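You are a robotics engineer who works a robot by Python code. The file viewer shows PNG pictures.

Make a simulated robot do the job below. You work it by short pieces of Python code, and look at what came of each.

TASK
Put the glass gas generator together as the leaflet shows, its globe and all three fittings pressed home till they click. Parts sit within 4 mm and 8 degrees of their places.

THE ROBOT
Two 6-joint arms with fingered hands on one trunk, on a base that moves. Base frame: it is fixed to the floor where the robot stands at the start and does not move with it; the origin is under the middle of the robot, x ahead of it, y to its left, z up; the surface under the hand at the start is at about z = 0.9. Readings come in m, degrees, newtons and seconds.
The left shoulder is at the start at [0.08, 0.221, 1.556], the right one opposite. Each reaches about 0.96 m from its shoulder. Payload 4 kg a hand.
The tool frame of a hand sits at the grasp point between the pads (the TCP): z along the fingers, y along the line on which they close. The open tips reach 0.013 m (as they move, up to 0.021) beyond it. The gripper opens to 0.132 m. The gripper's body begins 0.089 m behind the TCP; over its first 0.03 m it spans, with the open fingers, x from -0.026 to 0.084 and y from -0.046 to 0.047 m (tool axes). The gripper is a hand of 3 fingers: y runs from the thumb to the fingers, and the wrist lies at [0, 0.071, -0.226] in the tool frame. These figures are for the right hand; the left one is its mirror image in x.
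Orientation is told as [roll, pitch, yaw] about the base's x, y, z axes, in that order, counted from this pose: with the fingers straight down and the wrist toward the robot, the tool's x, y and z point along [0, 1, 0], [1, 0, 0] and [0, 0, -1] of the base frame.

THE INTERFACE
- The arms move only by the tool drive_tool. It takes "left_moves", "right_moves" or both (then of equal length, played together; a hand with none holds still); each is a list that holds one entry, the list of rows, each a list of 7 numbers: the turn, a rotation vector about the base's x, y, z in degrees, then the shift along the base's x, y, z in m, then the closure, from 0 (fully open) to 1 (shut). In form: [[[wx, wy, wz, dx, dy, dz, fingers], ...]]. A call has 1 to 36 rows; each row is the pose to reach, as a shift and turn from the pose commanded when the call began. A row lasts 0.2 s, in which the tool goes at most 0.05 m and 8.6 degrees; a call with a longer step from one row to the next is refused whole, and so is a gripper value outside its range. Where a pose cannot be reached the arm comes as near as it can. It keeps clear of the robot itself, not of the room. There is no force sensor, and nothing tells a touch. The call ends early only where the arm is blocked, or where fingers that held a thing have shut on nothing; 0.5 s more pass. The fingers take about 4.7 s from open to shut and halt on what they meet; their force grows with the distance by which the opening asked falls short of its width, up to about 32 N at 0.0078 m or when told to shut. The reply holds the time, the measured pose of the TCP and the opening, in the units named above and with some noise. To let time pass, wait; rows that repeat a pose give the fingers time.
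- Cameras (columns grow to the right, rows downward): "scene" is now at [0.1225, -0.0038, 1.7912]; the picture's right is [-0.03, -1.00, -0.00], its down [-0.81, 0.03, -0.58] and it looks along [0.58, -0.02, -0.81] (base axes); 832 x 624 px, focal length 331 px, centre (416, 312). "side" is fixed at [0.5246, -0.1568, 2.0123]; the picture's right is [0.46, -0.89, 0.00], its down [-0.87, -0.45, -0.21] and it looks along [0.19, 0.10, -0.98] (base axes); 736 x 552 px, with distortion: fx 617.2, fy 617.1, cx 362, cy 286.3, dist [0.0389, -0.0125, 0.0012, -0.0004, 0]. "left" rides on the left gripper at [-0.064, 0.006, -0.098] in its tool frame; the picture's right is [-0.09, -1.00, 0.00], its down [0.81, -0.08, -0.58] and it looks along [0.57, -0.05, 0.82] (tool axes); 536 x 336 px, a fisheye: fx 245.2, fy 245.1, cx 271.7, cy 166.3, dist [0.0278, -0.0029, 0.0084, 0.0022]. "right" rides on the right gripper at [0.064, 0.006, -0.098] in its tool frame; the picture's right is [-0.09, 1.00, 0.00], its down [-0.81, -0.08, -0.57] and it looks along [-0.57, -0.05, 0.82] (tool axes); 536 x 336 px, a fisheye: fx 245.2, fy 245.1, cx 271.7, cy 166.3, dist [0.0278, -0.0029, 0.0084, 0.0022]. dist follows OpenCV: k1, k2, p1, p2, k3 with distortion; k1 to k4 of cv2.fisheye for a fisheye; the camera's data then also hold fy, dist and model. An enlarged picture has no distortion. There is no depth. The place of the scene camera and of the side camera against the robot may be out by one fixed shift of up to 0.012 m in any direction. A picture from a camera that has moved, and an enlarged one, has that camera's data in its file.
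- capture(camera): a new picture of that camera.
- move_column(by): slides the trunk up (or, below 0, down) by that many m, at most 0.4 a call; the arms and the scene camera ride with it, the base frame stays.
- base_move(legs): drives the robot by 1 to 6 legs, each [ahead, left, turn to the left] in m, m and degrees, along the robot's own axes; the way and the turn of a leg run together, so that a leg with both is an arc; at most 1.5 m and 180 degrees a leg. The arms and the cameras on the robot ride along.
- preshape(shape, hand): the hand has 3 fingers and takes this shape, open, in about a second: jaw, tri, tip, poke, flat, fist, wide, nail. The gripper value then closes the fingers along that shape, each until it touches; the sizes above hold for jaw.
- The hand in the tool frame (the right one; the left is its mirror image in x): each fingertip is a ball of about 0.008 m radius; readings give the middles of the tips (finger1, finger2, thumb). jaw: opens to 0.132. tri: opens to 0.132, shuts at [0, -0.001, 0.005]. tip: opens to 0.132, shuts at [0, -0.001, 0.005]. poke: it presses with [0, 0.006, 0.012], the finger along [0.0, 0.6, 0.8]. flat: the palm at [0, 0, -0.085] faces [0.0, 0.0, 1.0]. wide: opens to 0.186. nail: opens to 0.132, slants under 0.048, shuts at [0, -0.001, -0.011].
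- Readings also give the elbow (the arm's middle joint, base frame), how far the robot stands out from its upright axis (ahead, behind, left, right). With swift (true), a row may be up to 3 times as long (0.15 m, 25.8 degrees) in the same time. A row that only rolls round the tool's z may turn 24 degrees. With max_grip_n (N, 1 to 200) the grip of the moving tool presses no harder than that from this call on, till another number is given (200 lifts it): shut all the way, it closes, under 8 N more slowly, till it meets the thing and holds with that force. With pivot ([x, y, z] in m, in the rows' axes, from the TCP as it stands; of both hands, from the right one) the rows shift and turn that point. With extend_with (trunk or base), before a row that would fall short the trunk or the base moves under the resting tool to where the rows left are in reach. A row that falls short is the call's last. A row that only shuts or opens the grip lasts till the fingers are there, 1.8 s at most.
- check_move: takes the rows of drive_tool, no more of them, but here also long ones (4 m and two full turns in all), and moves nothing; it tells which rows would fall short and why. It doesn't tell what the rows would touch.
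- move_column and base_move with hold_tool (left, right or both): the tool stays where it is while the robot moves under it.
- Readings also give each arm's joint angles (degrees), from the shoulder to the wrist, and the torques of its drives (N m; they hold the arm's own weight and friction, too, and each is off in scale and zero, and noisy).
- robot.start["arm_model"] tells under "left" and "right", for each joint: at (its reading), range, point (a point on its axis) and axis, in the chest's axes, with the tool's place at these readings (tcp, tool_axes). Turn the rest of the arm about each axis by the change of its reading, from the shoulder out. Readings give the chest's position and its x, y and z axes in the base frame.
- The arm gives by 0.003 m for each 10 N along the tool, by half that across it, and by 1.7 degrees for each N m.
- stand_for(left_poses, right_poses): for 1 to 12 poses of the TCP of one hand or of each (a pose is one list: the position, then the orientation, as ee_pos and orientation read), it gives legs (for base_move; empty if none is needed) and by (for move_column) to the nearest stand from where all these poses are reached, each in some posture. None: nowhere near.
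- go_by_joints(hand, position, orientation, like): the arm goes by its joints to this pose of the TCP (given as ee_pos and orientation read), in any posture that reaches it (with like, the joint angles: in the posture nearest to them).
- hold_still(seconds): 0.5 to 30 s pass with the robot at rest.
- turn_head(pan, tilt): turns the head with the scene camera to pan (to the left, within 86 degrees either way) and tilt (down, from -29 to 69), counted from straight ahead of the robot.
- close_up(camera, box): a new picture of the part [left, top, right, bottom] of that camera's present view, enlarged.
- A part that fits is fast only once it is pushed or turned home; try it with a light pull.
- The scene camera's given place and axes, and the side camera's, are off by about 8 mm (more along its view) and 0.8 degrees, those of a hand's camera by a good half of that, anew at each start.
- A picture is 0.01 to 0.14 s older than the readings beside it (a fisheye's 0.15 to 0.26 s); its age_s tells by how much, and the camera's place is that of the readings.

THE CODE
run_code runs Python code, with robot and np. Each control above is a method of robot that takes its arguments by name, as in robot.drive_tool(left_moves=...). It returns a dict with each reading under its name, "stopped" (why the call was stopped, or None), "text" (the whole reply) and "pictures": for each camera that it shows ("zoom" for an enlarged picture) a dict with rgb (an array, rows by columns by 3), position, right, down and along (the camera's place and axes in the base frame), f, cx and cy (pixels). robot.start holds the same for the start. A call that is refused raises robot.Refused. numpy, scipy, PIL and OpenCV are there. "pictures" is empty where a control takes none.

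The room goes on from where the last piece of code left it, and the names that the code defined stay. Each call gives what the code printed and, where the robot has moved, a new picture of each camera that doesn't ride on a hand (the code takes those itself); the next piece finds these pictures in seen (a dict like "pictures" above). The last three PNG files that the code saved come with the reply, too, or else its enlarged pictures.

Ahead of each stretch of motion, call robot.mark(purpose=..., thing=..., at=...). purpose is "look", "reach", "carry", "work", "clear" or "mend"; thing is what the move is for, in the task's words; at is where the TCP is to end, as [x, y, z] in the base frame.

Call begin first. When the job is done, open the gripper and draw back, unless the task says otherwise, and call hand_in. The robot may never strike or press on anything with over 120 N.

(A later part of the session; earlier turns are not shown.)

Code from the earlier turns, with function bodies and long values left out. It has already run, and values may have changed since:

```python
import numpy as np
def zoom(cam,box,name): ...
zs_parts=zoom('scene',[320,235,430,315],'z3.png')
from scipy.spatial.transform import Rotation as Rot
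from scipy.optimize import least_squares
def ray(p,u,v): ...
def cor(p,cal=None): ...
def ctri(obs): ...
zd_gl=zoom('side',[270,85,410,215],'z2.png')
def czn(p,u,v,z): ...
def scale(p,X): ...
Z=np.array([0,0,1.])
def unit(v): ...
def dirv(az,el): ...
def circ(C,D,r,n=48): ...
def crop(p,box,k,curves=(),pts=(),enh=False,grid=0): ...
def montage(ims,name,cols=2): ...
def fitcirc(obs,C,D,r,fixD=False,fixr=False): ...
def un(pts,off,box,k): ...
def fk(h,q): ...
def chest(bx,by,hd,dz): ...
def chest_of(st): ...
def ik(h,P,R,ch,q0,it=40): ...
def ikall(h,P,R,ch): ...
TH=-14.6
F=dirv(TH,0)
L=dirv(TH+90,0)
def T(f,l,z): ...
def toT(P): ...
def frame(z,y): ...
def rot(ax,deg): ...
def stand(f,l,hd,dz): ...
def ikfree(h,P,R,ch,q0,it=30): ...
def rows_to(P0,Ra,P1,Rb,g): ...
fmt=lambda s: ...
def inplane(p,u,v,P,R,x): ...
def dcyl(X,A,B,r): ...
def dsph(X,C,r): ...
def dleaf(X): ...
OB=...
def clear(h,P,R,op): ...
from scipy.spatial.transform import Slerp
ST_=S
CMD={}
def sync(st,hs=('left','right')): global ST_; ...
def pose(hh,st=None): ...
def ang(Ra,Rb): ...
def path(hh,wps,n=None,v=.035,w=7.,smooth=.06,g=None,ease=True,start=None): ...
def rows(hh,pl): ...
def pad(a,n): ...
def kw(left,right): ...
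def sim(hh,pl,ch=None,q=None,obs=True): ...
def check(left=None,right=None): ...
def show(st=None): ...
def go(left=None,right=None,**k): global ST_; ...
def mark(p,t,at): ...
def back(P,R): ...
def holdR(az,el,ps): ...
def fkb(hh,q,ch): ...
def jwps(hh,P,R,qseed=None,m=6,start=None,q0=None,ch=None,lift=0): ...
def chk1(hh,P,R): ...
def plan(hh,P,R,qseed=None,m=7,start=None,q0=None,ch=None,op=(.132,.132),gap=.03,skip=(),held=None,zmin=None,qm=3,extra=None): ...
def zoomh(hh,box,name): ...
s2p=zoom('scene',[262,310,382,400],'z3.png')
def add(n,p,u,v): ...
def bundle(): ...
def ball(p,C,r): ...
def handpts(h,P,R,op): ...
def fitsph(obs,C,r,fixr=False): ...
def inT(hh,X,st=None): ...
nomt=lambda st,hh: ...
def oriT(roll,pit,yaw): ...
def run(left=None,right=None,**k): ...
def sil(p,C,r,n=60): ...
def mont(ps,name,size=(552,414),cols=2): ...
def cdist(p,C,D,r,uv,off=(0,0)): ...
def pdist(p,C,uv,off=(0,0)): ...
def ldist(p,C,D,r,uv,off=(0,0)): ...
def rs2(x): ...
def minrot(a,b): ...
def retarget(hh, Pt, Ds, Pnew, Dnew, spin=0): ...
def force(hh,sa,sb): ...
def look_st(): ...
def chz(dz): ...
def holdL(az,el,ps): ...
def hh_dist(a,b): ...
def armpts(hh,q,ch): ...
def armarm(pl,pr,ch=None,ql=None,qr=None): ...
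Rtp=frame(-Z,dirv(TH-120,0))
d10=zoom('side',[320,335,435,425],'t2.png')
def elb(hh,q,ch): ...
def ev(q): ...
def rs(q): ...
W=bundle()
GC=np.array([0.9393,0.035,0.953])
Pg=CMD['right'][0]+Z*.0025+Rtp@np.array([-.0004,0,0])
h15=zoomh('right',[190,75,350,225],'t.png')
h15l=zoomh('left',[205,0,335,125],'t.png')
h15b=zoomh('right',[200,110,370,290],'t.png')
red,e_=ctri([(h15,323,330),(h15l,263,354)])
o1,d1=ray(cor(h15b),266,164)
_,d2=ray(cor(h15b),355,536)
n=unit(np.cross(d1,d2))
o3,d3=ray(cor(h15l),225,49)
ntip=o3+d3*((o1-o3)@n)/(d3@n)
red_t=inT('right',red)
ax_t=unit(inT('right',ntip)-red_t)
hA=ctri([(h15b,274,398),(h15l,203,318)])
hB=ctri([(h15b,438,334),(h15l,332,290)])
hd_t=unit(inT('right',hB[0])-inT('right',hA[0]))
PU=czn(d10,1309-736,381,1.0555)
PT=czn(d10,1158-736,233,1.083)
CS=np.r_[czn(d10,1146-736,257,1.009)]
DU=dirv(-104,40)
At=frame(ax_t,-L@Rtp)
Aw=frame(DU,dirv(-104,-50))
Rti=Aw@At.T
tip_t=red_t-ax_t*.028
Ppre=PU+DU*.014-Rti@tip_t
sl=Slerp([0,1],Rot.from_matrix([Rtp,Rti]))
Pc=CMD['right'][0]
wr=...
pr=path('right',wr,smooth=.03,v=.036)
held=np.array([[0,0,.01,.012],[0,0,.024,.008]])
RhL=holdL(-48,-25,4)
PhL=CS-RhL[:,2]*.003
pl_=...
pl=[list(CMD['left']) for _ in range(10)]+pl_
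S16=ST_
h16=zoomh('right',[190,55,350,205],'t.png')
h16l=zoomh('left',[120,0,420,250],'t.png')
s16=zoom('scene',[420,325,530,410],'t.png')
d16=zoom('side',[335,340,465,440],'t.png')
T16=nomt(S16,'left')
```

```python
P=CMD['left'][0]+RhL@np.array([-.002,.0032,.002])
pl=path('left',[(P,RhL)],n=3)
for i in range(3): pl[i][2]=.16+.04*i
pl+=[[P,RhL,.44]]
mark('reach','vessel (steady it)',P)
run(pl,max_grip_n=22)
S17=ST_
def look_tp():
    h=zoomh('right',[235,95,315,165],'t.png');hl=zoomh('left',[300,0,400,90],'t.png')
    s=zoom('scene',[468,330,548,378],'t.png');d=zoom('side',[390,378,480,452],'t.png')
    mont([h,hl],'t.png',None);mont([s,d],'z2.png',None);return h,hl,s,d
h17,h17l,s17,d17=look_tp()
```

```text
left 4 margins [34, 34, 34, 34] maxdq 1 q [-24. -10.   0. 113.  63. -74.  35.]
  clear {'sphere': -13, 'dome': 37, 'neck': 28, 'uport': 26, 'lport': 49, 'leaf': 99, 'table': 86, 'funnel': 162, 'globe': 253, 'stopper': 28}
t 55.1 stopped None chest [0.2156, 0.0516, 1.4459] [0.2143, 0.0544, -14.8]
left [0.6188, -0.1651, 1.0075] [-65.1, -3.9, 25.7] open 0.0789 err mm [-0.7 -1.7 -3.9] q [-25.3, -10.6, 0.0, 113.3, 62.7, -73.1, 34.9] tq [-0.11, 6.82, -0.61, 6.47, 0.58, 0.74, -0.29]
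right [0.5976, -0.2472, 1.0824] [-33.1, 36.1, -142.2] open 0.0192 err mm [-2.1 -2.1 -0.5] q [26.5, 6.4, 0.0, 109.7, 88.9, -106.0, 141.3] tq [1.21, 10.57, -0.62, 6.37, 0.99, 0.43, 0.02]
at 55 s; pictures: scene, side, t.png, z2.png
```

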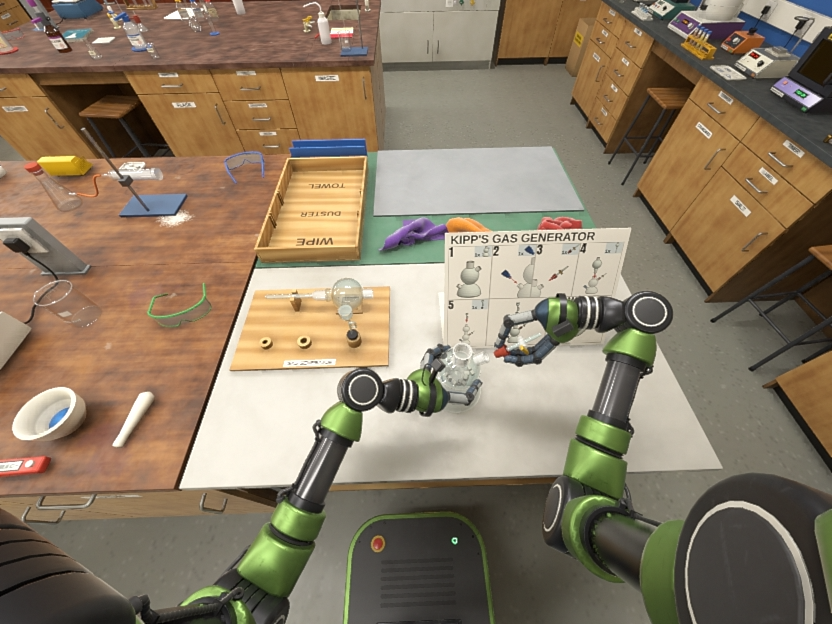

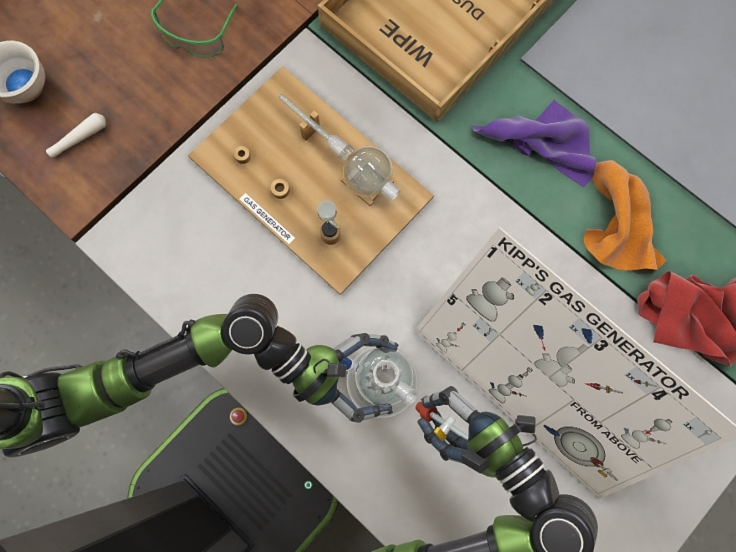

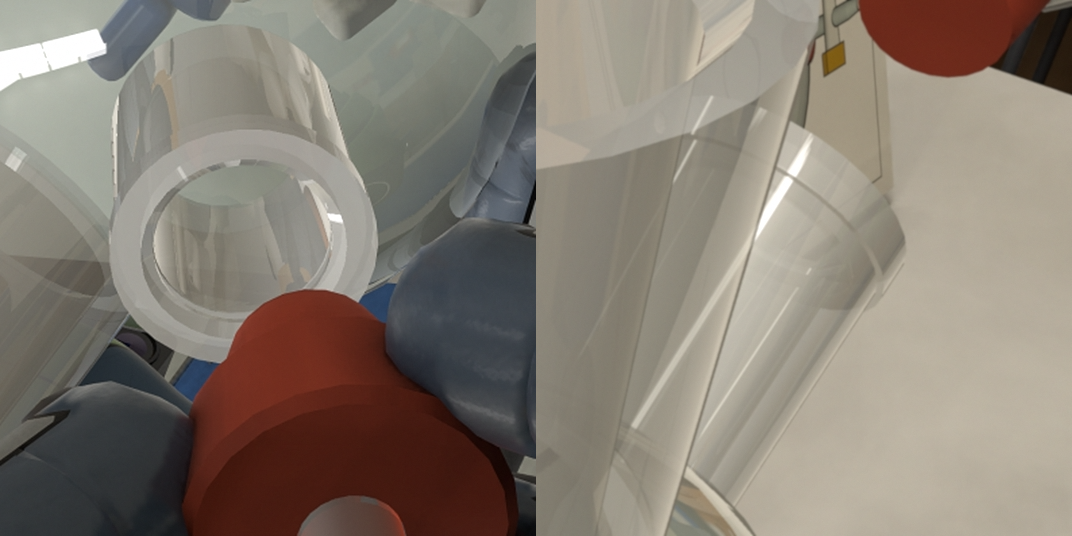

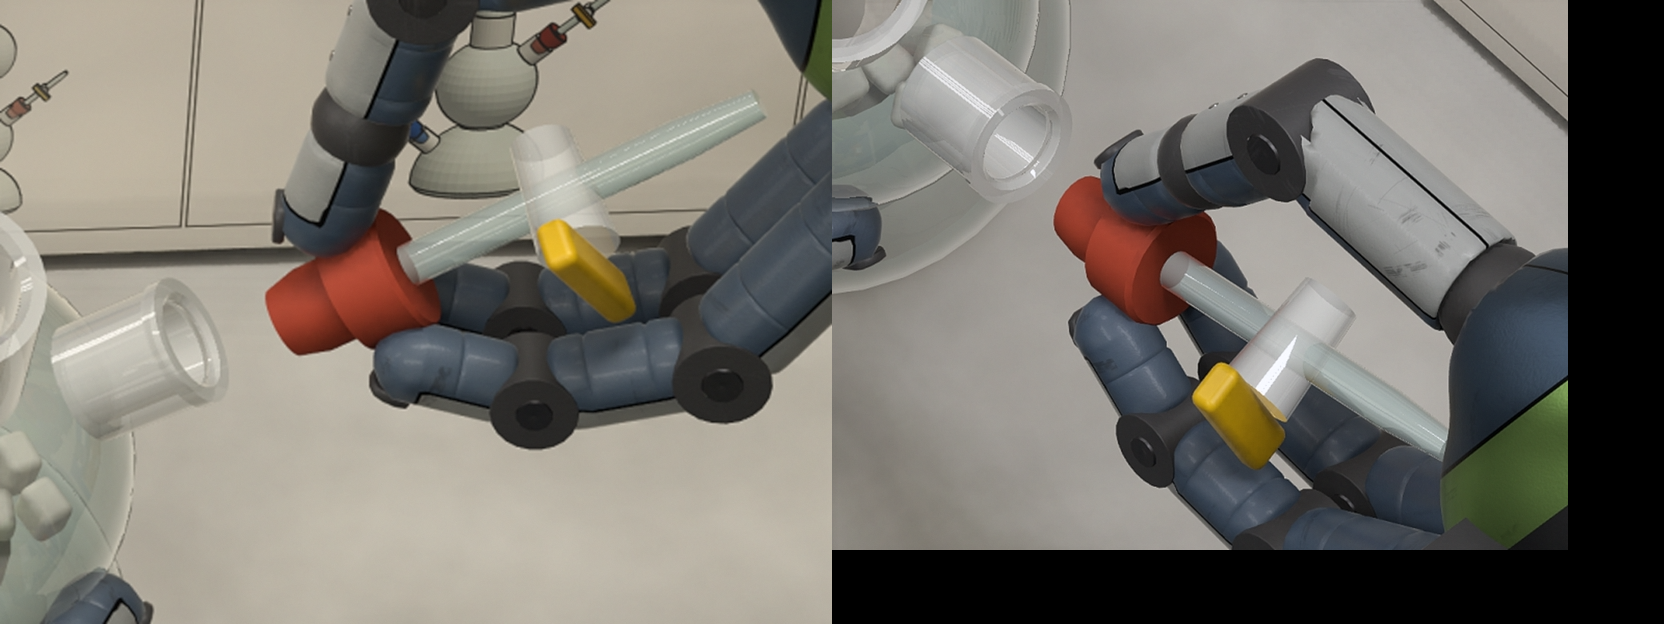

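```python
def sh(pts,dx): return np.array(pts,float)-[dx,0]
def rs3(x):
    Pq=PU+x[:3]/1000;Dq=dirv(x[3],x[4]);Pt=PU+x[5:8]/1000;Ds=dirv(x[8],x[9]);o=x[10:18].reshape(4,2);rt,rc,l1,l2,l3,rp,rtu=x[18:25]/1000
    vs=[s17,d17,h17,h17l];of=[o[i]/scale(vs[i],PU) for i in range(4)];r=[]
    r+=cdist(s17,Pq,Dq,rp,[(174,277),(160,290),(158,325),(175,375),(205,403),(222,398),(229,370),(215,320),(195,290)],of[0])
    r+=cdist(d17,Pq,Dq,rp,sh([(1043,90),(1068,108),(1070,140),(1050,180),(1015,201),(985,193),(971,160),(985,120),(1012,97)],832),of[1])
    r+=cdist(h17,Pq,Dq,rp,[(245,129),(180,148),(130,195),(108,258),(125,315),(180,352),(310,145),(358,185),(377,240),(368,285)],of[2])
    r+=cdist(h17l,Pq,Dq,rp,sh([(793,121),(850,160),(892,210),(906,242)],536),of[3])
    r+=ldist(h17,Pq,Dq,rtu,[(113,130),(110,200),(328,90),(350,160)],of[2])+ldist(s17,Pq,Dq,rtu,[(55,328),(150,287),(108,437),(190,403)],of[0])
    r+=ldist(d17,Pq,Dq,rtu,sh([(965,36),(1030,80),(895,120),(965,172)],832),of[1])+ldist(h17l,Pq,Dq,rtu,sh([(878,300),(738,502)],536),of[3])
    r+=pdist(s17,Pt+Ds*l2,(407,264),of[0])+pdist(s17,Pt+Ds*(l2+l3),(759,105),of[0])+cdist(s17,Pt,Ds,rt,[(266,297),(272,325),(300,355),(285,345)],of[0])+cdist(s17,Pt+Ds*l1,Ds,rc,[(317,258),(328,300),(355,337)],of[0])
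    r+=pdist(d17,Pt+Ds*l2,(340,271),of[1])+cdist(d17,Pt,Ds,rt,sh([(1054,215),(1062,193),(1085,177),(1060,235)],832),of[1])+cdist(d17,Pt+Ds*l1,Ds,rc,sh([(1086,255),(1095,228),(1092,280)],832),of[1])
    o_,d_=ray(cor(d17),*(np.array([613,442])-of[1]));r.append((Pt-o_)@unit(np.cross(d_,Ds))*1000)
    r+=cdist(h17,Pt,Ds,rt,[(305,289),(270,300),(345,294)],of[2])+pdist(h17,Pt+Ds*l2,(353,538),of[2])+cdist(h17,Pt+Ds*l1,Ds,rc,[(215,370),(193,410),(385,322)],of[2])
    r+=cdist(h17l,Pt,Ds,rt,sh([(860,10),(875,45),(915,70),(955,77),(995,65)],536),of[3])
    r+=list(o[:2].ravel()*.2)+list(o[2:].ravel()*.08)+[(l3*1000-74.8)*1.]
    return np.array(r)
s=least_squares(rs3,np.r_[0,0,0,-104,40,DU*14,-104,40,np.zeros(8),7,12,14,27,75,13,12]);x=s.x
print(np.round(x,2),np.std(s.fun))
Pq=PU+x[:3]/1000;Dq=dirv(x[3],x[4]);Pt=PU+x[5:8]/1000;Ds=dirv(x[8],x[9])
print('tip-port in port frame',(Pt-Pq)@Aw*1000,'axis in tool',Ds@pose('right')[1],inT('right',Pt))
bb=ctri([(s17,540,142),(d17,1330-832,300)]);bf=ctri([(s17,591,238),(d17,1261-832,399)]);print(bb,bf,unit(bb[0]-bf[0])@Aw)
h1=ctri([(s17,556,238),(d17,1212-832,385)]);h2=ctri([(s17,621,304),(d17,1268-832,450)]);print(h1,h2,unit(h2[0]-h1[0])@Aw)
print('barrel back',(ctri([(s17,540,142),(d17,1330-832,300),(h16,309,504)])[0]-ctri([(s17,407,264),(d17,340,271),(h16,324,404)])[0])@Aw)
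```

```text
[  -1.5     1.5    11.83 -103.9    41.05   -7.32  -12.12   17.81  -97.65
   38.29   -0.73    3.66    1.53    0.65    3.6    -8.     -8.92   15.46
    5.83    9.9    12.21   28.1    73.48   13.1    11.65] 0.8605845220540788
tip-port in port frame [ 2.3493  4.8176 15.0495] axis in tool [ 0.0078  0.0869 -0.9962] [-0.0055 -0.0046  0.0211]
(array([ 0.603 , -0.2781,  1.1029]), [0.0004, 0.0004]) (array([ 0.5794, -0.2743,  1.1085]), [0.0002, 0.0002]) [-0.9707  0.1192 -0.2085]
(array([ 0.5771, -0.2637,  1.1177]), [0.0, 0.0]) (array([ 0.5723, -0.2818,  1.0915]), [0.0001, 0.0001]) [ 0.0085  0.9968 -0.0792]
barrel back [-0.0143  0.0008  0.0313]
at 55 s; pictures: none, as the robot has not moved
```

```python
pq=ctri([(s17,193,340),(d17,189,146),(h17,243,250)]);rd=ctri([(s17,407,264),(d17,340,271),(h17,353,540)]);print(pq,rd)
print(ctri([(s17,193,340),(d17,189,146)]),ctri([(s17,407,264),(d17,340,271)]))
def plane(p,a_,b_): o,d1=ray(cor(p),*a_);return unit(np.cross(d1,ray(cor(p),*b_)[1]))
h17b=zoomh('right',[200,110,370,290],'t.png')
N=np.array([plane(s17,(407,264),(759,105)),plane(d17,(340,271),(613,442))]);D_=unit(np.cross(*N));D_*=np.sign(D_[2]);print(np.degrees([np.arctan2(D_[1],D_[0]),np.arcsin(D_[2])]),D_@pose('right')[1])
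x0=np.r_[(pq[0]-PU)*1000,-104,40,(rd[0]-D_*.027-PU)*1000,np.degrees([np.arctan2(D_[1],D_[0]),np.arcsin(D_[2])]),np.zeros(8),7,12,14,27,75,13,12]
print(np.round(rs3(x0),1))
cv_=[circ(pq[0],DU,.013),circ(pq[0]-DU*.024,DU,.012),circ(rd[0],D_,.012),circ(rd[0]-D_*.013,D_,.012),circ(rd[0]-D_*.027,D_,.007)]
montage([crop(h17,(0,0,536,536),1,cv_),crop(h17l,(0,0,536,536),1,cv_),crop(h17b,(0,0,536,536),1,cv_+[rd[0]+np.outer(np.linspace(0,.075,20),D_)]),crop(s17,(30,170,470,460),1.2,cv_),crop(d17,(30,10,430,360),1.3,cv_)],'t.png',3)
```

```text
(array([ 0.6045, -0.2146,  1.0577]), [0.001, 0.0004, 0.0013]) (array([ 0.5951, -0.2504,  1.0846]), [0.0004, 0.0007, 0.001])
(array([ 0.6042, -0.215 ,  1.0565]), [0.0002, 0.0002]) (array([ 0.5946, -0.2506,  1.0846]), [0.0001, 0.0001])
[-96.8897  35.4409] [ 0.045   0.1213 -0.9916]
[-0.4 -1.1  0.1  1.1  1.1  0.7  0.7  0.7  0.4 -0.5 -0.1  0.6  1.2  0.6
 -0.8  0.   0.6  0.1  0.1  0.5  0.7  1.2  1.  -0.  -0.7 -1.2 -1.2 -1.1
  2.6  2.7  2.7  1.9  0.4  1.4 -0.2 -0.5 -0.8 -0.3  0.7  0.1 -1.4 -0.5
  0.1 -0.6 -0.1 -0.4 -0.3 -0.3  3.4 -2.  -0.8  0.   0.9 -0.  -0.3  0.7
  0.2 -0.  -0.7 -1.2 -0.8 -0.7 -0.3 -0.7 -0.6 -1.4 -0.5  1.6  1.6  1.5
  0.9  0.6  0.9  0.6  0.3 -3.  -3.2 -2.5 -1.9 -0.8  0.   0.   0.   0.
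  0.   0.   0.   0.   0.2]
at 55 s; pictures: t.png
```

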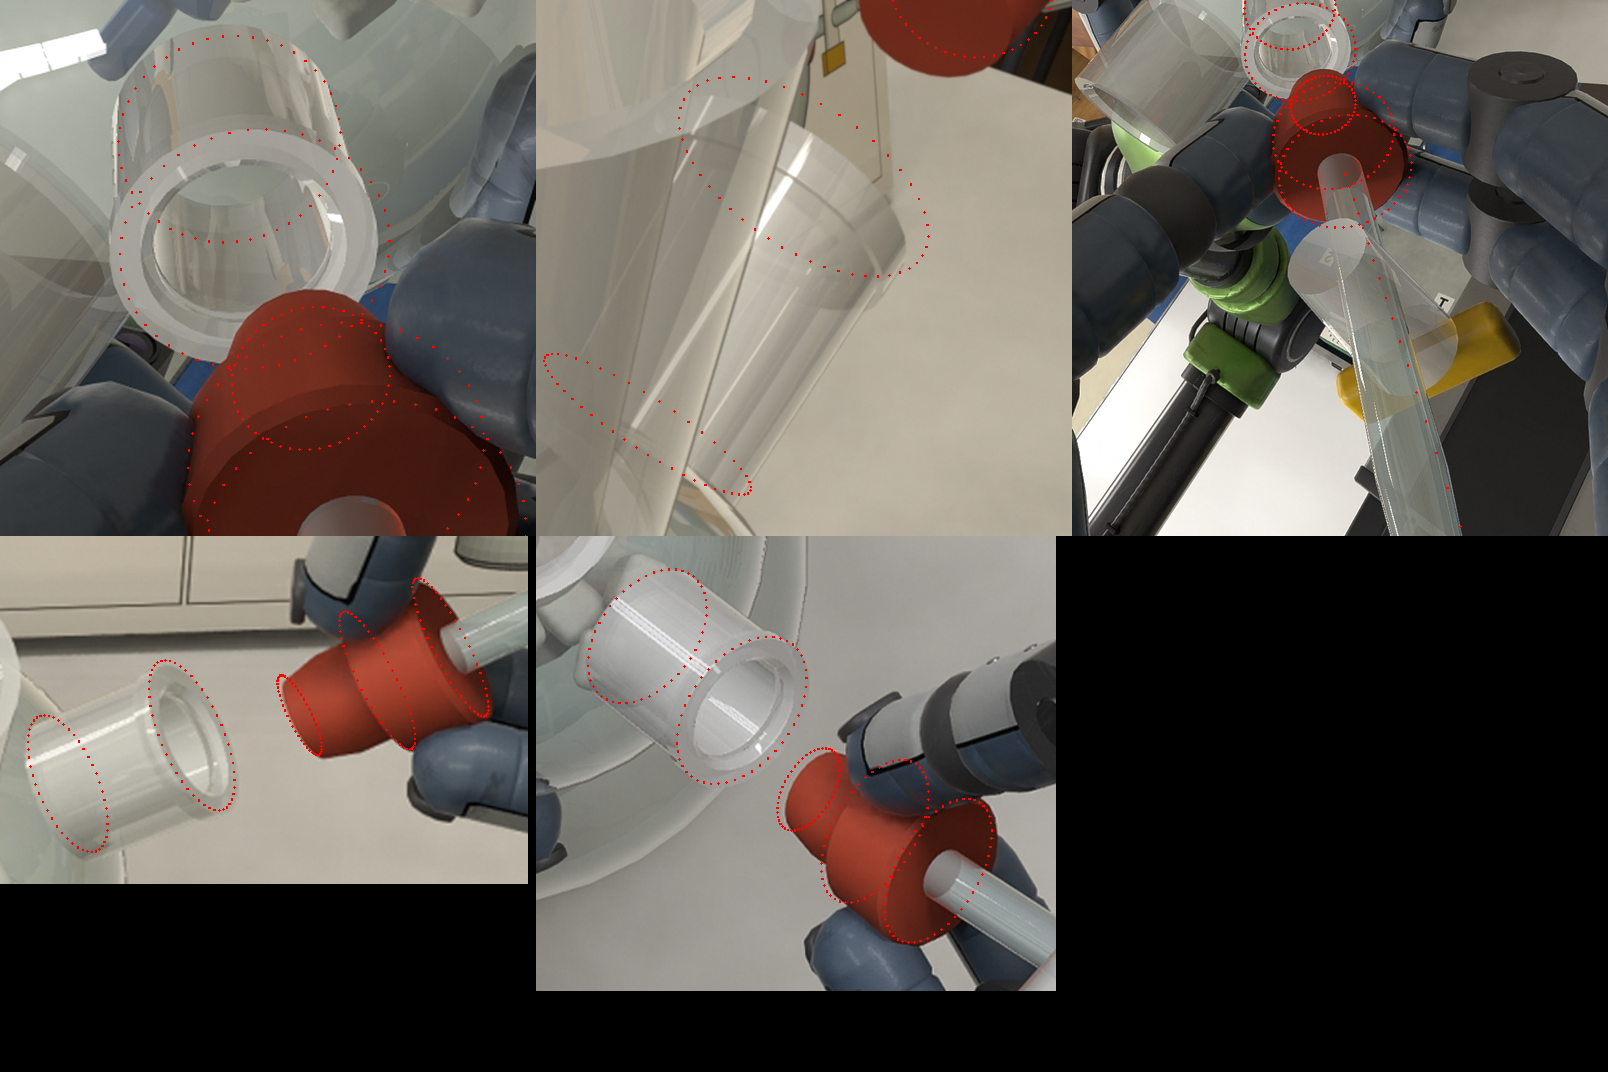

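```python
N=np.array([plane(s17,(407,264),(759,105)),plane(d17,(340,271),(613,442)),plane(h17b,(267,165),(355,536))]);u_,s_,vt=np.linalg.svd(N);Ds=vt[2]*np.sign(vt[2,2])
print(np.degrees([np.arctan2(Ds[1],Ds[0]),np.arcsin(Ds[2])]),s_,Ds@pose('right')[1])
Pq=pq[0];Dq=dirv(-104,40.5);Pt=rd[0]-Ds*.027;print((Pt-Pq)@Aw*1000)
Pa,Ra=retarget('right',Pt,Ds,Pq+Dq*.003,Dq)
mark('carry','tap',Pa)
run(None,path('right',[(Pa+Dq*.006,Ra),(Pa,Ra)],n=6))
S18=ST_
h18,h18l,s18,d18=look_tp()
```

```text
[-97.7113  38.136 ] [1.5874 0.6928 0.0129] [ 0.0087  0.0895 -0.9959]
[ 2.7657  2.3699 18.7235]
right 6 margins [10, 11, 12, 13, 13, 14] maxdq 1 q [  25.    3.    0.  113.   85. -101.  138.]
  clear {'sphere': 36, 'dome': 103, 'neck': 32, 'uport': 12, 'lport': 149, 'leaf': 116, 'table': 144, 'funnel': 306, 'globe': 367, 'stopper': 148}
t 56.7 stopped None chest [0.2157, 0.0518, 1.4459] [0.2143, 0.0544, -14.7]
left [0.6191, -0.1649, 1.0075] [-65.1, -3.9, 25.7] open 0.0784 err mm [-0.4 -1.5 -3.9] q [-25.3, -10.6, 0.0, 113.2, 62.7, -73.2, 34.8] tq [0.39, 7.53, -0.61, 5.78, 0.74, 0.68, -0.24]
right [0.6039, -0.2331, 1.0742] [-28.6, 36.9, -143.3] open 0.0192 err mm [ 0.  -1.3 -1.3] q [25.5, 2.6, 0.0, 114.0, 85.8, -101.7, 138.2] tq [0.78, 8.61, -0.85, 6.91, 0.92, 0.51, -0.04]
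at 57 s; pictures: scene, side, t.png, z2.png
```

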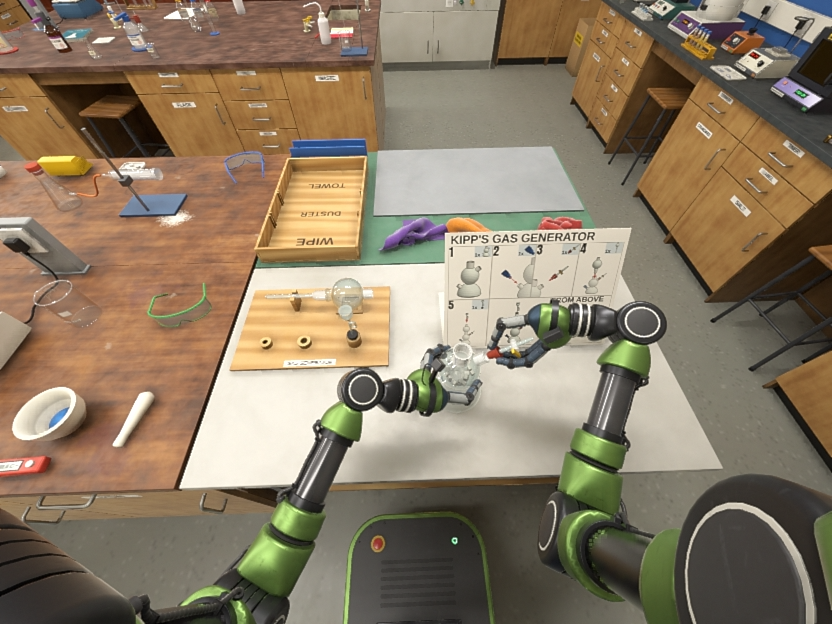

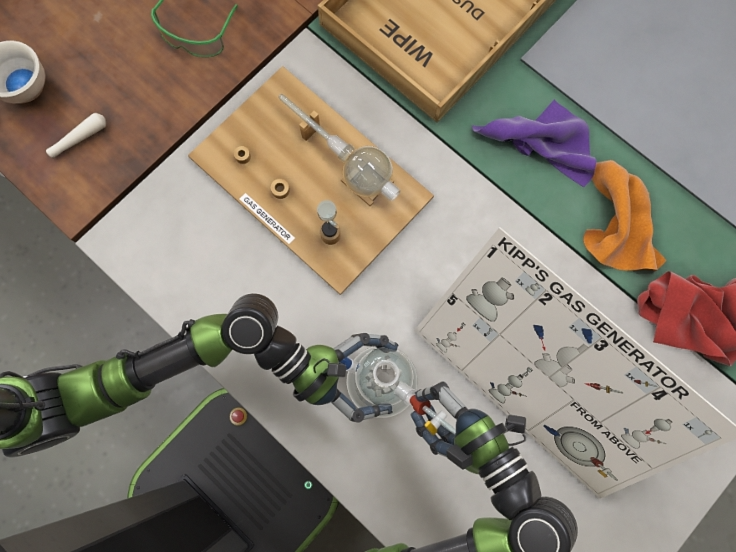

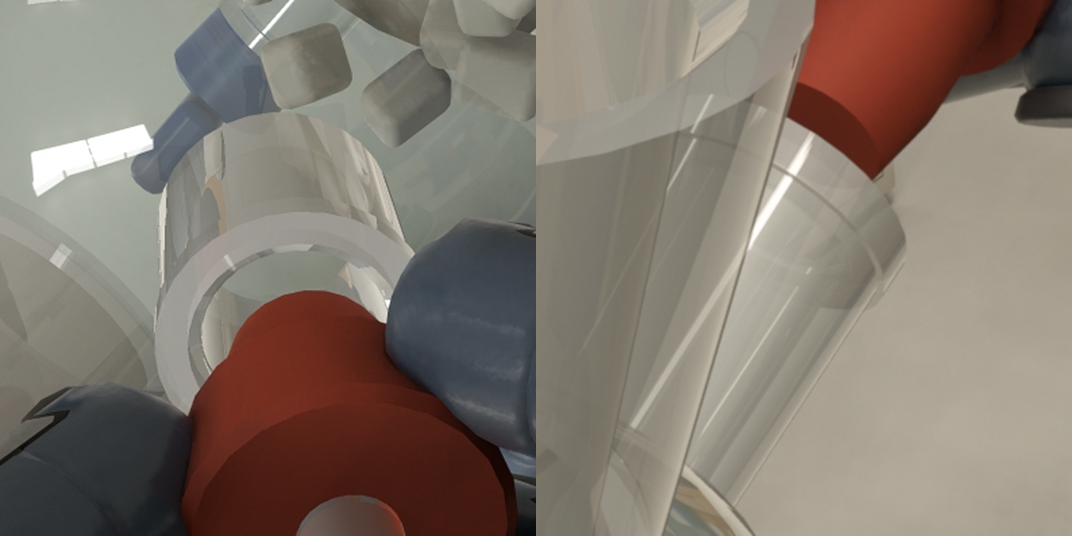

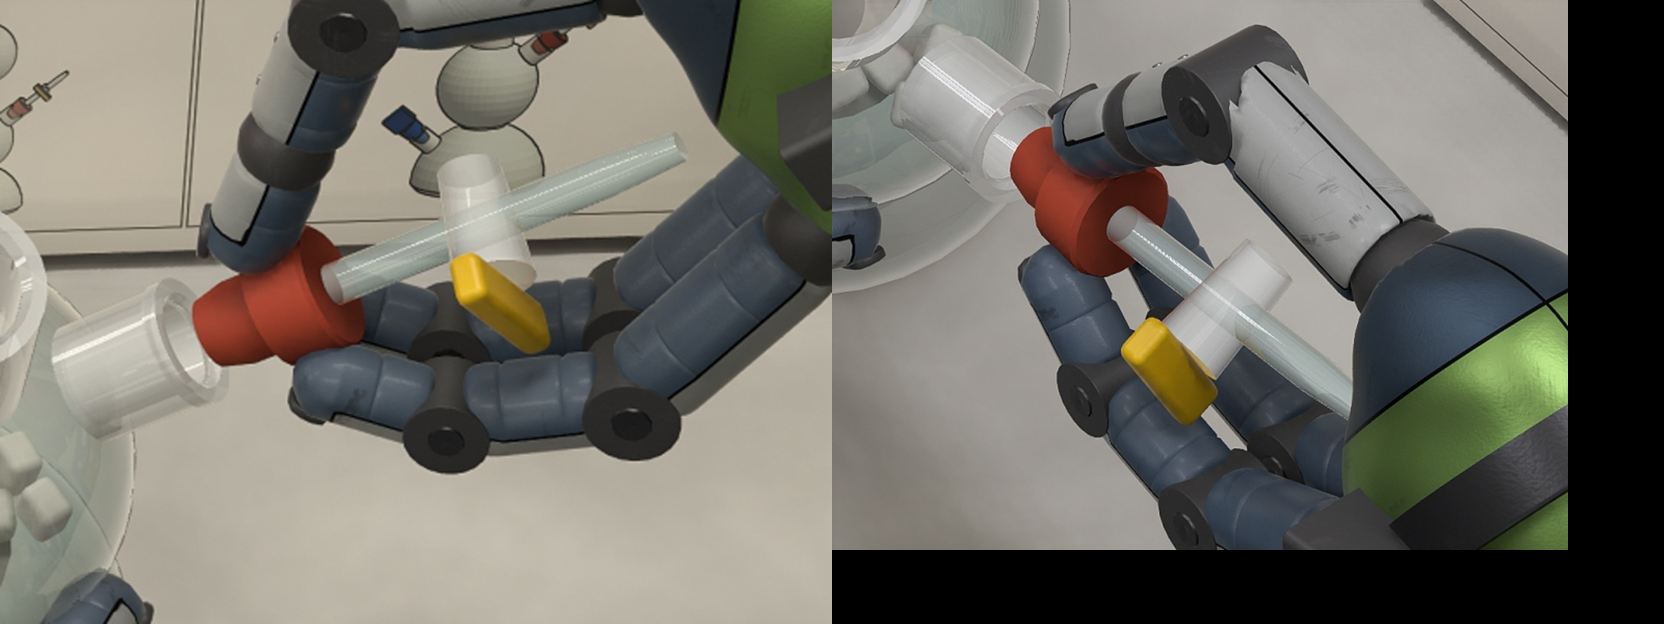

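```python
P0,Ra=CMD['right'][:2]
mark('work','tap',P0-Dq*.026)
run(None,[[P0-Dq*d_/1000,Ra,1.] for d_ in (2,5,8,11,14,16.5,18.5,20.5,22.5,24.5,26,26)])
S19=ST_
print('F left',force('left',S18,S19),'F right',force('right',S18,S19),'moved',(pose('right',S18)[0]-pose('right')[0])@Dq)
L19=look_tp()
```

```text
right 12 margins [14, 14, 15, 15, 15, 15, 16, 16, 16, 16, 16, 16] maxdq 1 q [ 22.   1.   0. 112.  84. -99. 136.]
  clear {'sphere': 10, 'dome': 80, 'neck': 13, 'uport': -9, 'lport': 123, 'leaf': 115, 'table': 127, 'funnel': 285, 'globe': 347, 'stopper': 122}
t 59.5 stopped None chest [0.2148, 0.0522, 1.4467] [0.2143, 0.0543, -14.8]
left [0.6179, -0.165, 1.0088] [-65.0, -3.9, 25.8] open 0.0788 err mm [-1.6 -1.6 -2.6] q [-25.1, -10.6, 0.0, 113.2, 62.8, -73.3, 34.8] tq [-2.23, 8.22, -0.75, 6.03, 1.26, 0.2, -0.42]
right [0.6051, -0.2182, 1.0624] [-28.4, 37.1, -143.1] open 0.0206 err mm [-3.6 -5.6  3.8] q [23.2, 1.0, 0.0, 113.6, 84.5, -99.3, 136.2] tq [-3.17, 2.67, -0.78, 2.93, -0.5, -0.8, -0.16]
F left [-2.3707 -4.9683 -0.1744] F right [  1.1479   9.993  -14.3999] moved 0.018877735607425675
at 60 s; pictures: scene, side, t.png, z2.png
```

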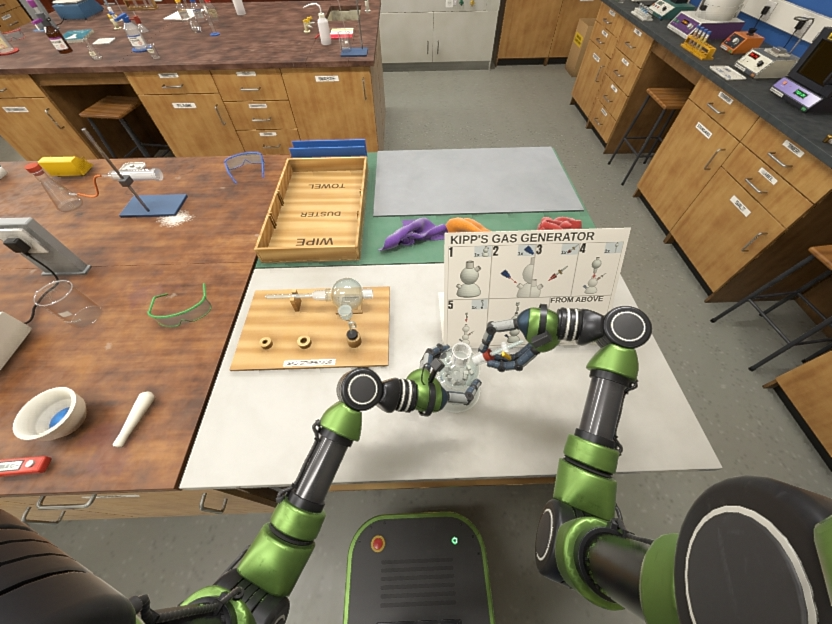

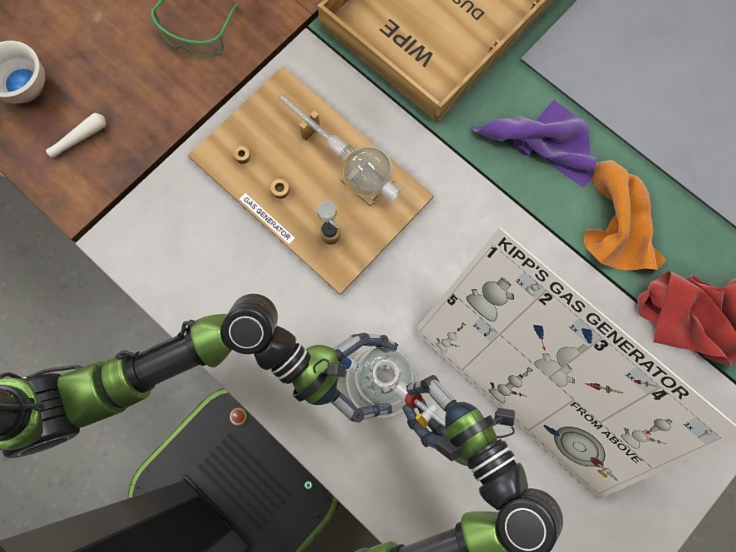

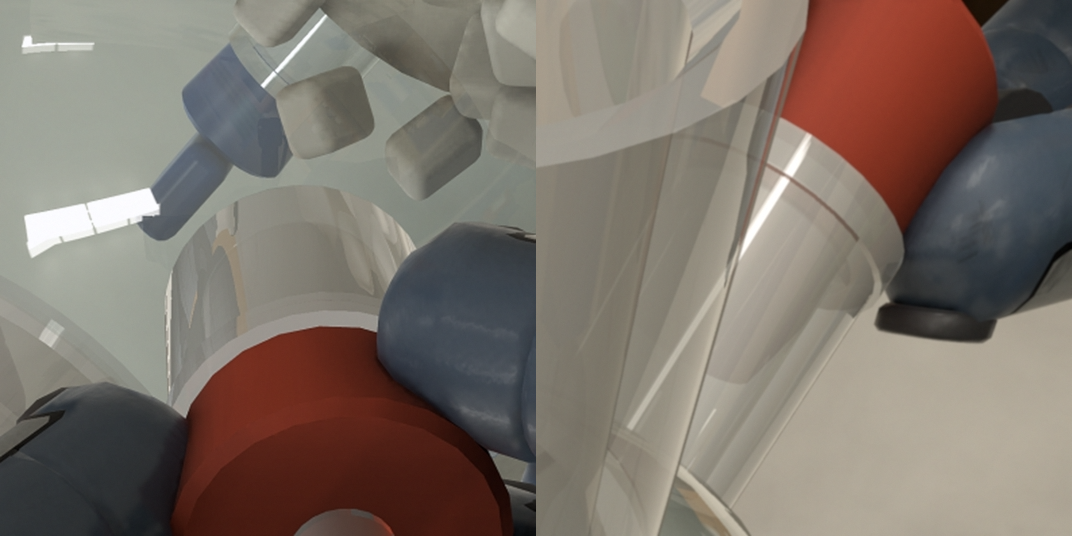

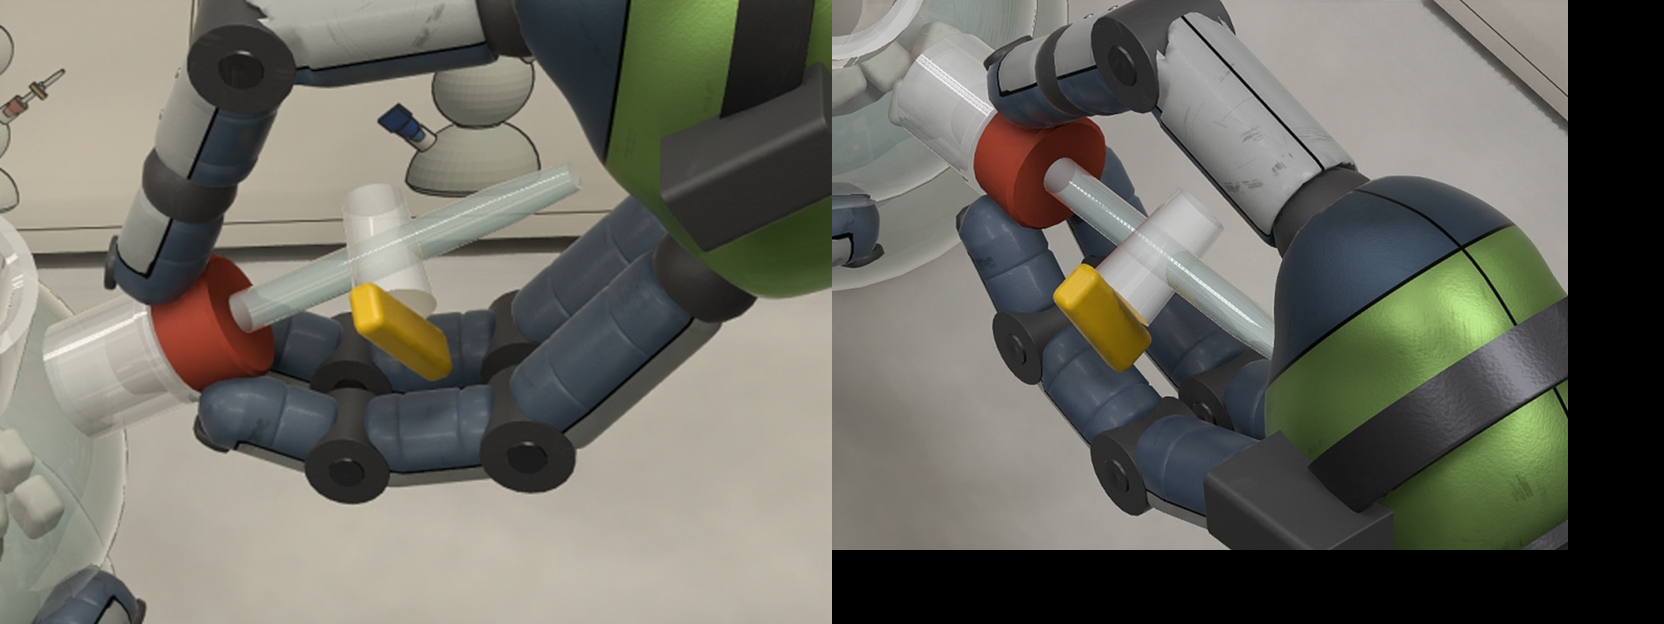

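```python
mark('work','tap',P0-Dq*.0138)
run(None,[[P0-Dq*d_/1000,Ra,1.] for d_ in (23,20,17.5,15.5,13.8)])
S20=ST_
print('F left',force('left',S18,S20),'F right',force('right',S18,S20),'moved',(pose('right',S18)[0]-pose('right')[0])@Dq)
L20=look_tp()
```

```text
right 5 margins [16, 16, 16, 15, 15] maxdq 1 q [  23.    2.    0.  112.   84. -100.  137.]
  clear {'sphere': 13, 'dome': 83, 'neck': 15, 'uport': -9, 'lport': 126, 'leaf': 115, 'table': 129, 'funnel': 287, 'globe': 349, 'stopper': 125}
t 61.0 stopped None chest [0.2177, 0.0517, 1.447] [0.2143, 0.0545, -14.7]
left [0.6174, -0.1657, 1.0091] [-65.1, -3.8, 25.7] open 0.0787 err mm [-2.1 -2.3 -2.3] q [-25.4, -10.5, 0.0, 113.2, 62.7, -73.2, 34.9] tq [0.6, 7.69, -0.35, 5.61, 0.69, 0.63, -0.27]
right [0.606, -0.2212, 1.0647] [-28.6, 36.5, -143.2] open 0.0194 err mm [-0.4  0.4 -1.8] q [23.6, 1.3, 0.0, 113.7, 84.6, -100.0, 136.9] tq [2.95, 10.06, -0.62, 8.03, 1.37, 0.51, 0.08]
F left [ 0.0412 -0.0769 -0.1139] F right [-2.6617 -4.6845  5.0592] moved 0.015336112087657757
at 61 s; pictures: scene, side, t.png, z2.png
```

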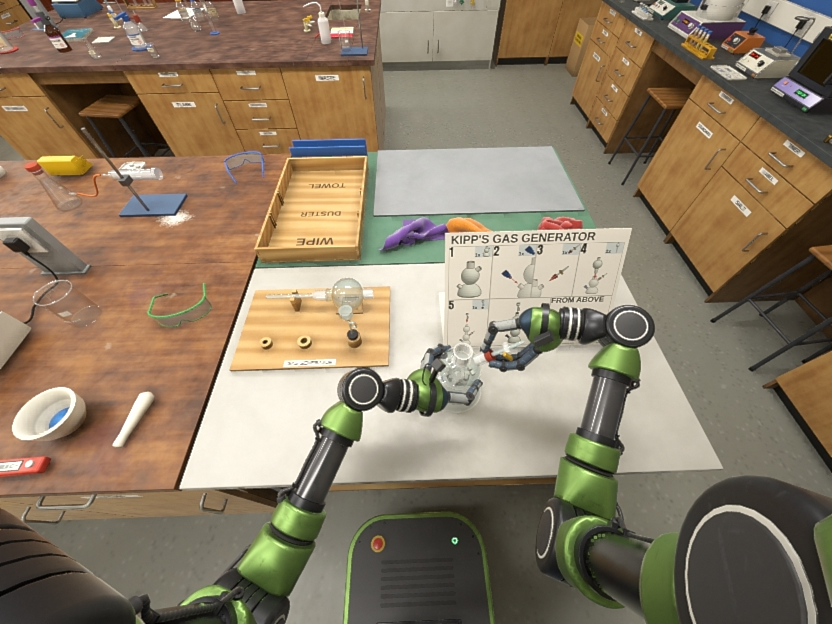

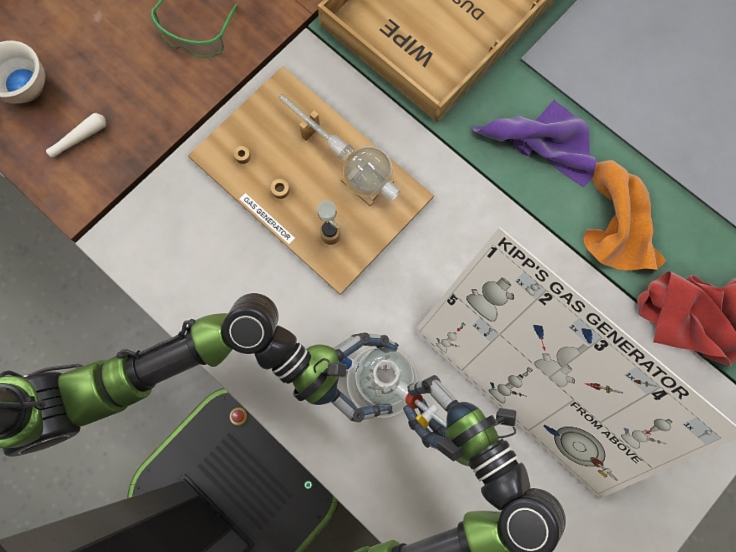

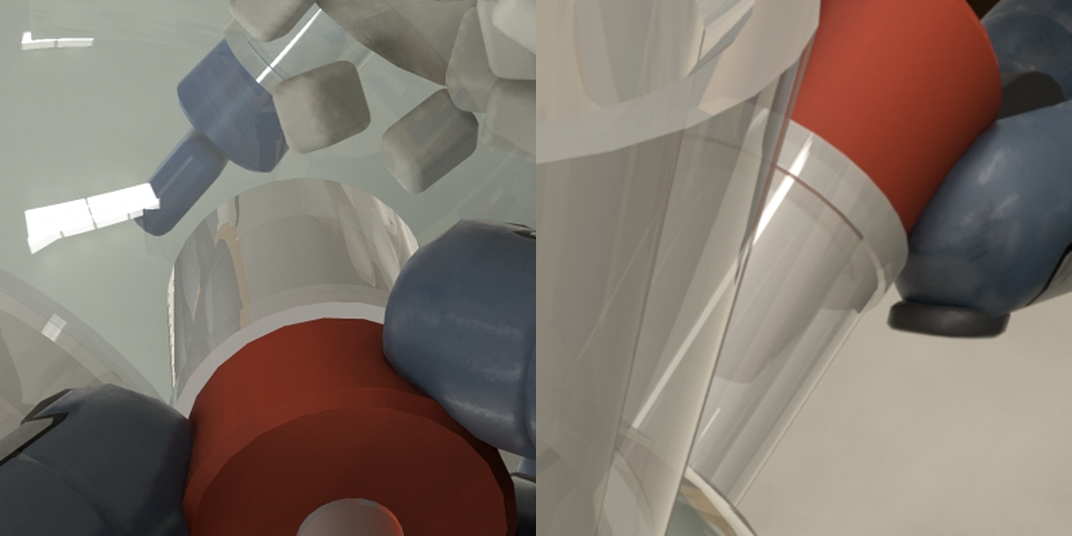

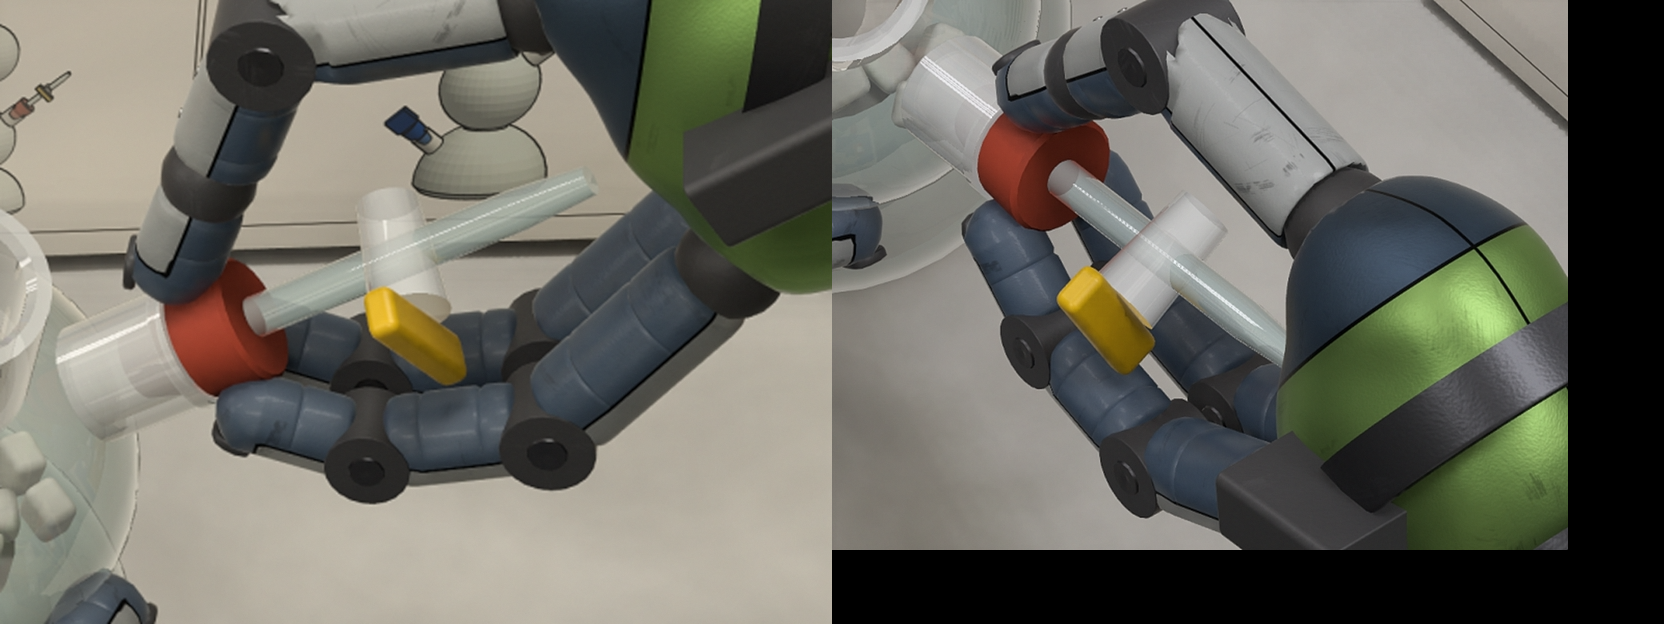

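```python
chn=chest_of(S18)
OB['tap']=lambda X:np.minimum(np.minimum(dcyl(X,Pq,Pq+Dq*.089,.004),dcyl(X,Pq,Pq+Dq*.014,.012)),dcyl(X,Pq+Dq*.040-F*.005,Pq+Dq*.054-F*.005,.021))
print(ctri([(zs_parts,580,199),(zd_gl,486,365),(s2p,650,88)]),W['stem'])
def gR(pit): return rot(L,-pit)@frame(-Z,F)
for dz in (0,.04,.07,.1):
    for pit in (20,25):
        print(dz,pit,[(hz,np.round(ikfree('left',GC+Z*hz,gR(pit),chz(dz),[-9,43,0,51,3,-113,10])[0][[3,5]]).tolist()) for hz in (0,.02,.04,.06)],clear('left',GC,gR(pit),.11)['funnel'])
for dz in (0,.07):
    for hz,pit in [(.03,30),(.05,35),(.08,45),(.11,55),(.14,65),(.2,80)]:
        print(dz,hz,pit,np.round(ikfree('left',GC+Z*hz,gR(pit),chz(dz),[-9,43,0,51,3,-113,10])[0]),clear('left',GC+Z*hz,gR(pit),.11)['funnel'])
for dz in (0,.07):
  for az in (-30,-45,-60):
    R=frame(dirv(TH+az,0),dirv(TH+az+90,0));print(dz,az,[(np.round(q).astype(int).tolist(),round(elb('left',q,chz(dz))[0],3)) for zz in (1.33,1.135) for q in [ikfree('left',T(0,0,zz),R,chz(dz),[-32,-7,0,127,69,-59,36])[0]]])
```

```text
(array([0.9394, 0.0349, 0.9508]), [0.0004, 0.0002, 0.0005]) [0.9961 0.2511 0.9521]
0 20 [(0, [54.0, -116.0]), (0.02, [58.0, -119.0]), (0.04, [60.0, -122.0]), (0.06, [63.0, -125.0])] 23
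0 25 [(0, [62.0, -114.0]), (0.02, [65.0, -117.0]), (0.04, [67.0, -120.0]), (0.06, [69.0, -123.0])] 13
0.04 20 [(0, [47.0, -109.0]), (0.02, [51.0, -112.0]), (0.04, [54.0, -116.0]), (0.06, [58.0, -119.0])] 23
0.04 25 [(0, [55.0, -107.0]), (0.02, [59.0, -111.0]), (0.04, [62.0, -114.0]), (0.06, [65.0, -117.0])] 13
0.07 20 [(0, [38.0, -102.0]), (0.02, [44.0, -107.0]), (0.04, [49.0, -111.0]), (0.06, [53.0, -114.0])] 23
0.07 25 [(0, [49.0, -102.0]), (0.02, [53.0, -106.0]), (0.04, [57.0, -109.0]), (0.06, [60.0, -112.0])] 13
0.1 20 [(0, [25.0, -93.0]), (0.02, [35.0, -100.0]), (0.04, [42.0, -105.0]), (0.06, [47.0, -109.0])] 23
0.1 25 [(0, [40.0, -95.0]), (0.02, [46.0, -100.0]), (0.04, [51.0, -104.0]), (0.06, [55.0, -107.0])] 13
0 0.03 30 [  -5.   34.    0.   72.    1. -116.    6.] 15
0 0.05 35 [  -6.   31.    0.   79.    1. -115.    6.] 18
0 0.08 45 [  -6.   26.    0.   90.   -1. -111.    6.] 23
0 0.11 55 [  -6.   22.    0.   98.   -2. -105.    6.] 27
0 0.14 65 [ -7.  17.   0. 105.  -3. -98.   6.] 35
0 0.2 80 [ -7.  13.   0. 113.  -5. -86.   6.] 70
0.07 0.03 30 [  -5.   33.    0.   62.    1. -105.    6.] 15
0.07 0.05 35 [  -6.   29.    0.   70.    1. -105.    6.] 18
0.07 0.08 45 [  -6.   23.    0.   82.   -1. -101.    6.] 23
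0.07 0.11 55 [ -6.  18.   0.  91.  -2. -95.   6.] 27
0.07 0.14 65 [ -7.  14.   0.  98.  -3. -87.   6.] 35
0.07 0.2 80 [ -7.   9.   0. 106.  -5. -75.   7.] 70
0 -30 [([-37, -1, 0, 146, 38, -61, 69], np.float64(0.104)), ([-37, -18, 0, 124, 67, -36, 28], np.float64(0.014))]
0 -45 [([-25, 3, 0, 142, 65, -73, 58], np.float64(0.127)), ([-25, -14, 0, 121, 81, -61, 19], np.float64(0.028))]
0 -60 [([-17, 8, 0, 134, 84, -85, 53], np.float64(0.166)), ([-17, -7, 0, 114, 88, -83, 17], np.float64(0.071))]
0.07 -30 [([-37, -10, 0, 140, 46, -50, 57], np.float64(0.055)), ([-37, -19, 0, 113, 84, -33, 7], np.float64(0.01))]
0.07 -45 [([-25, -6, 0, 136, 70, -67, 44], np.float64(0.076)), ([-25, -15, 0, 110, 87, -60, 6], np.float64(0.024))]
0.07 -60 [([-17, 1, 0, 129, 85, -84, 40], np.float64(0.118)), ([-17, -8, 0, 103, 89, -83, 6], np.float64(0.065))]
at 61 s; pictures: none, as the robot has not moved
```

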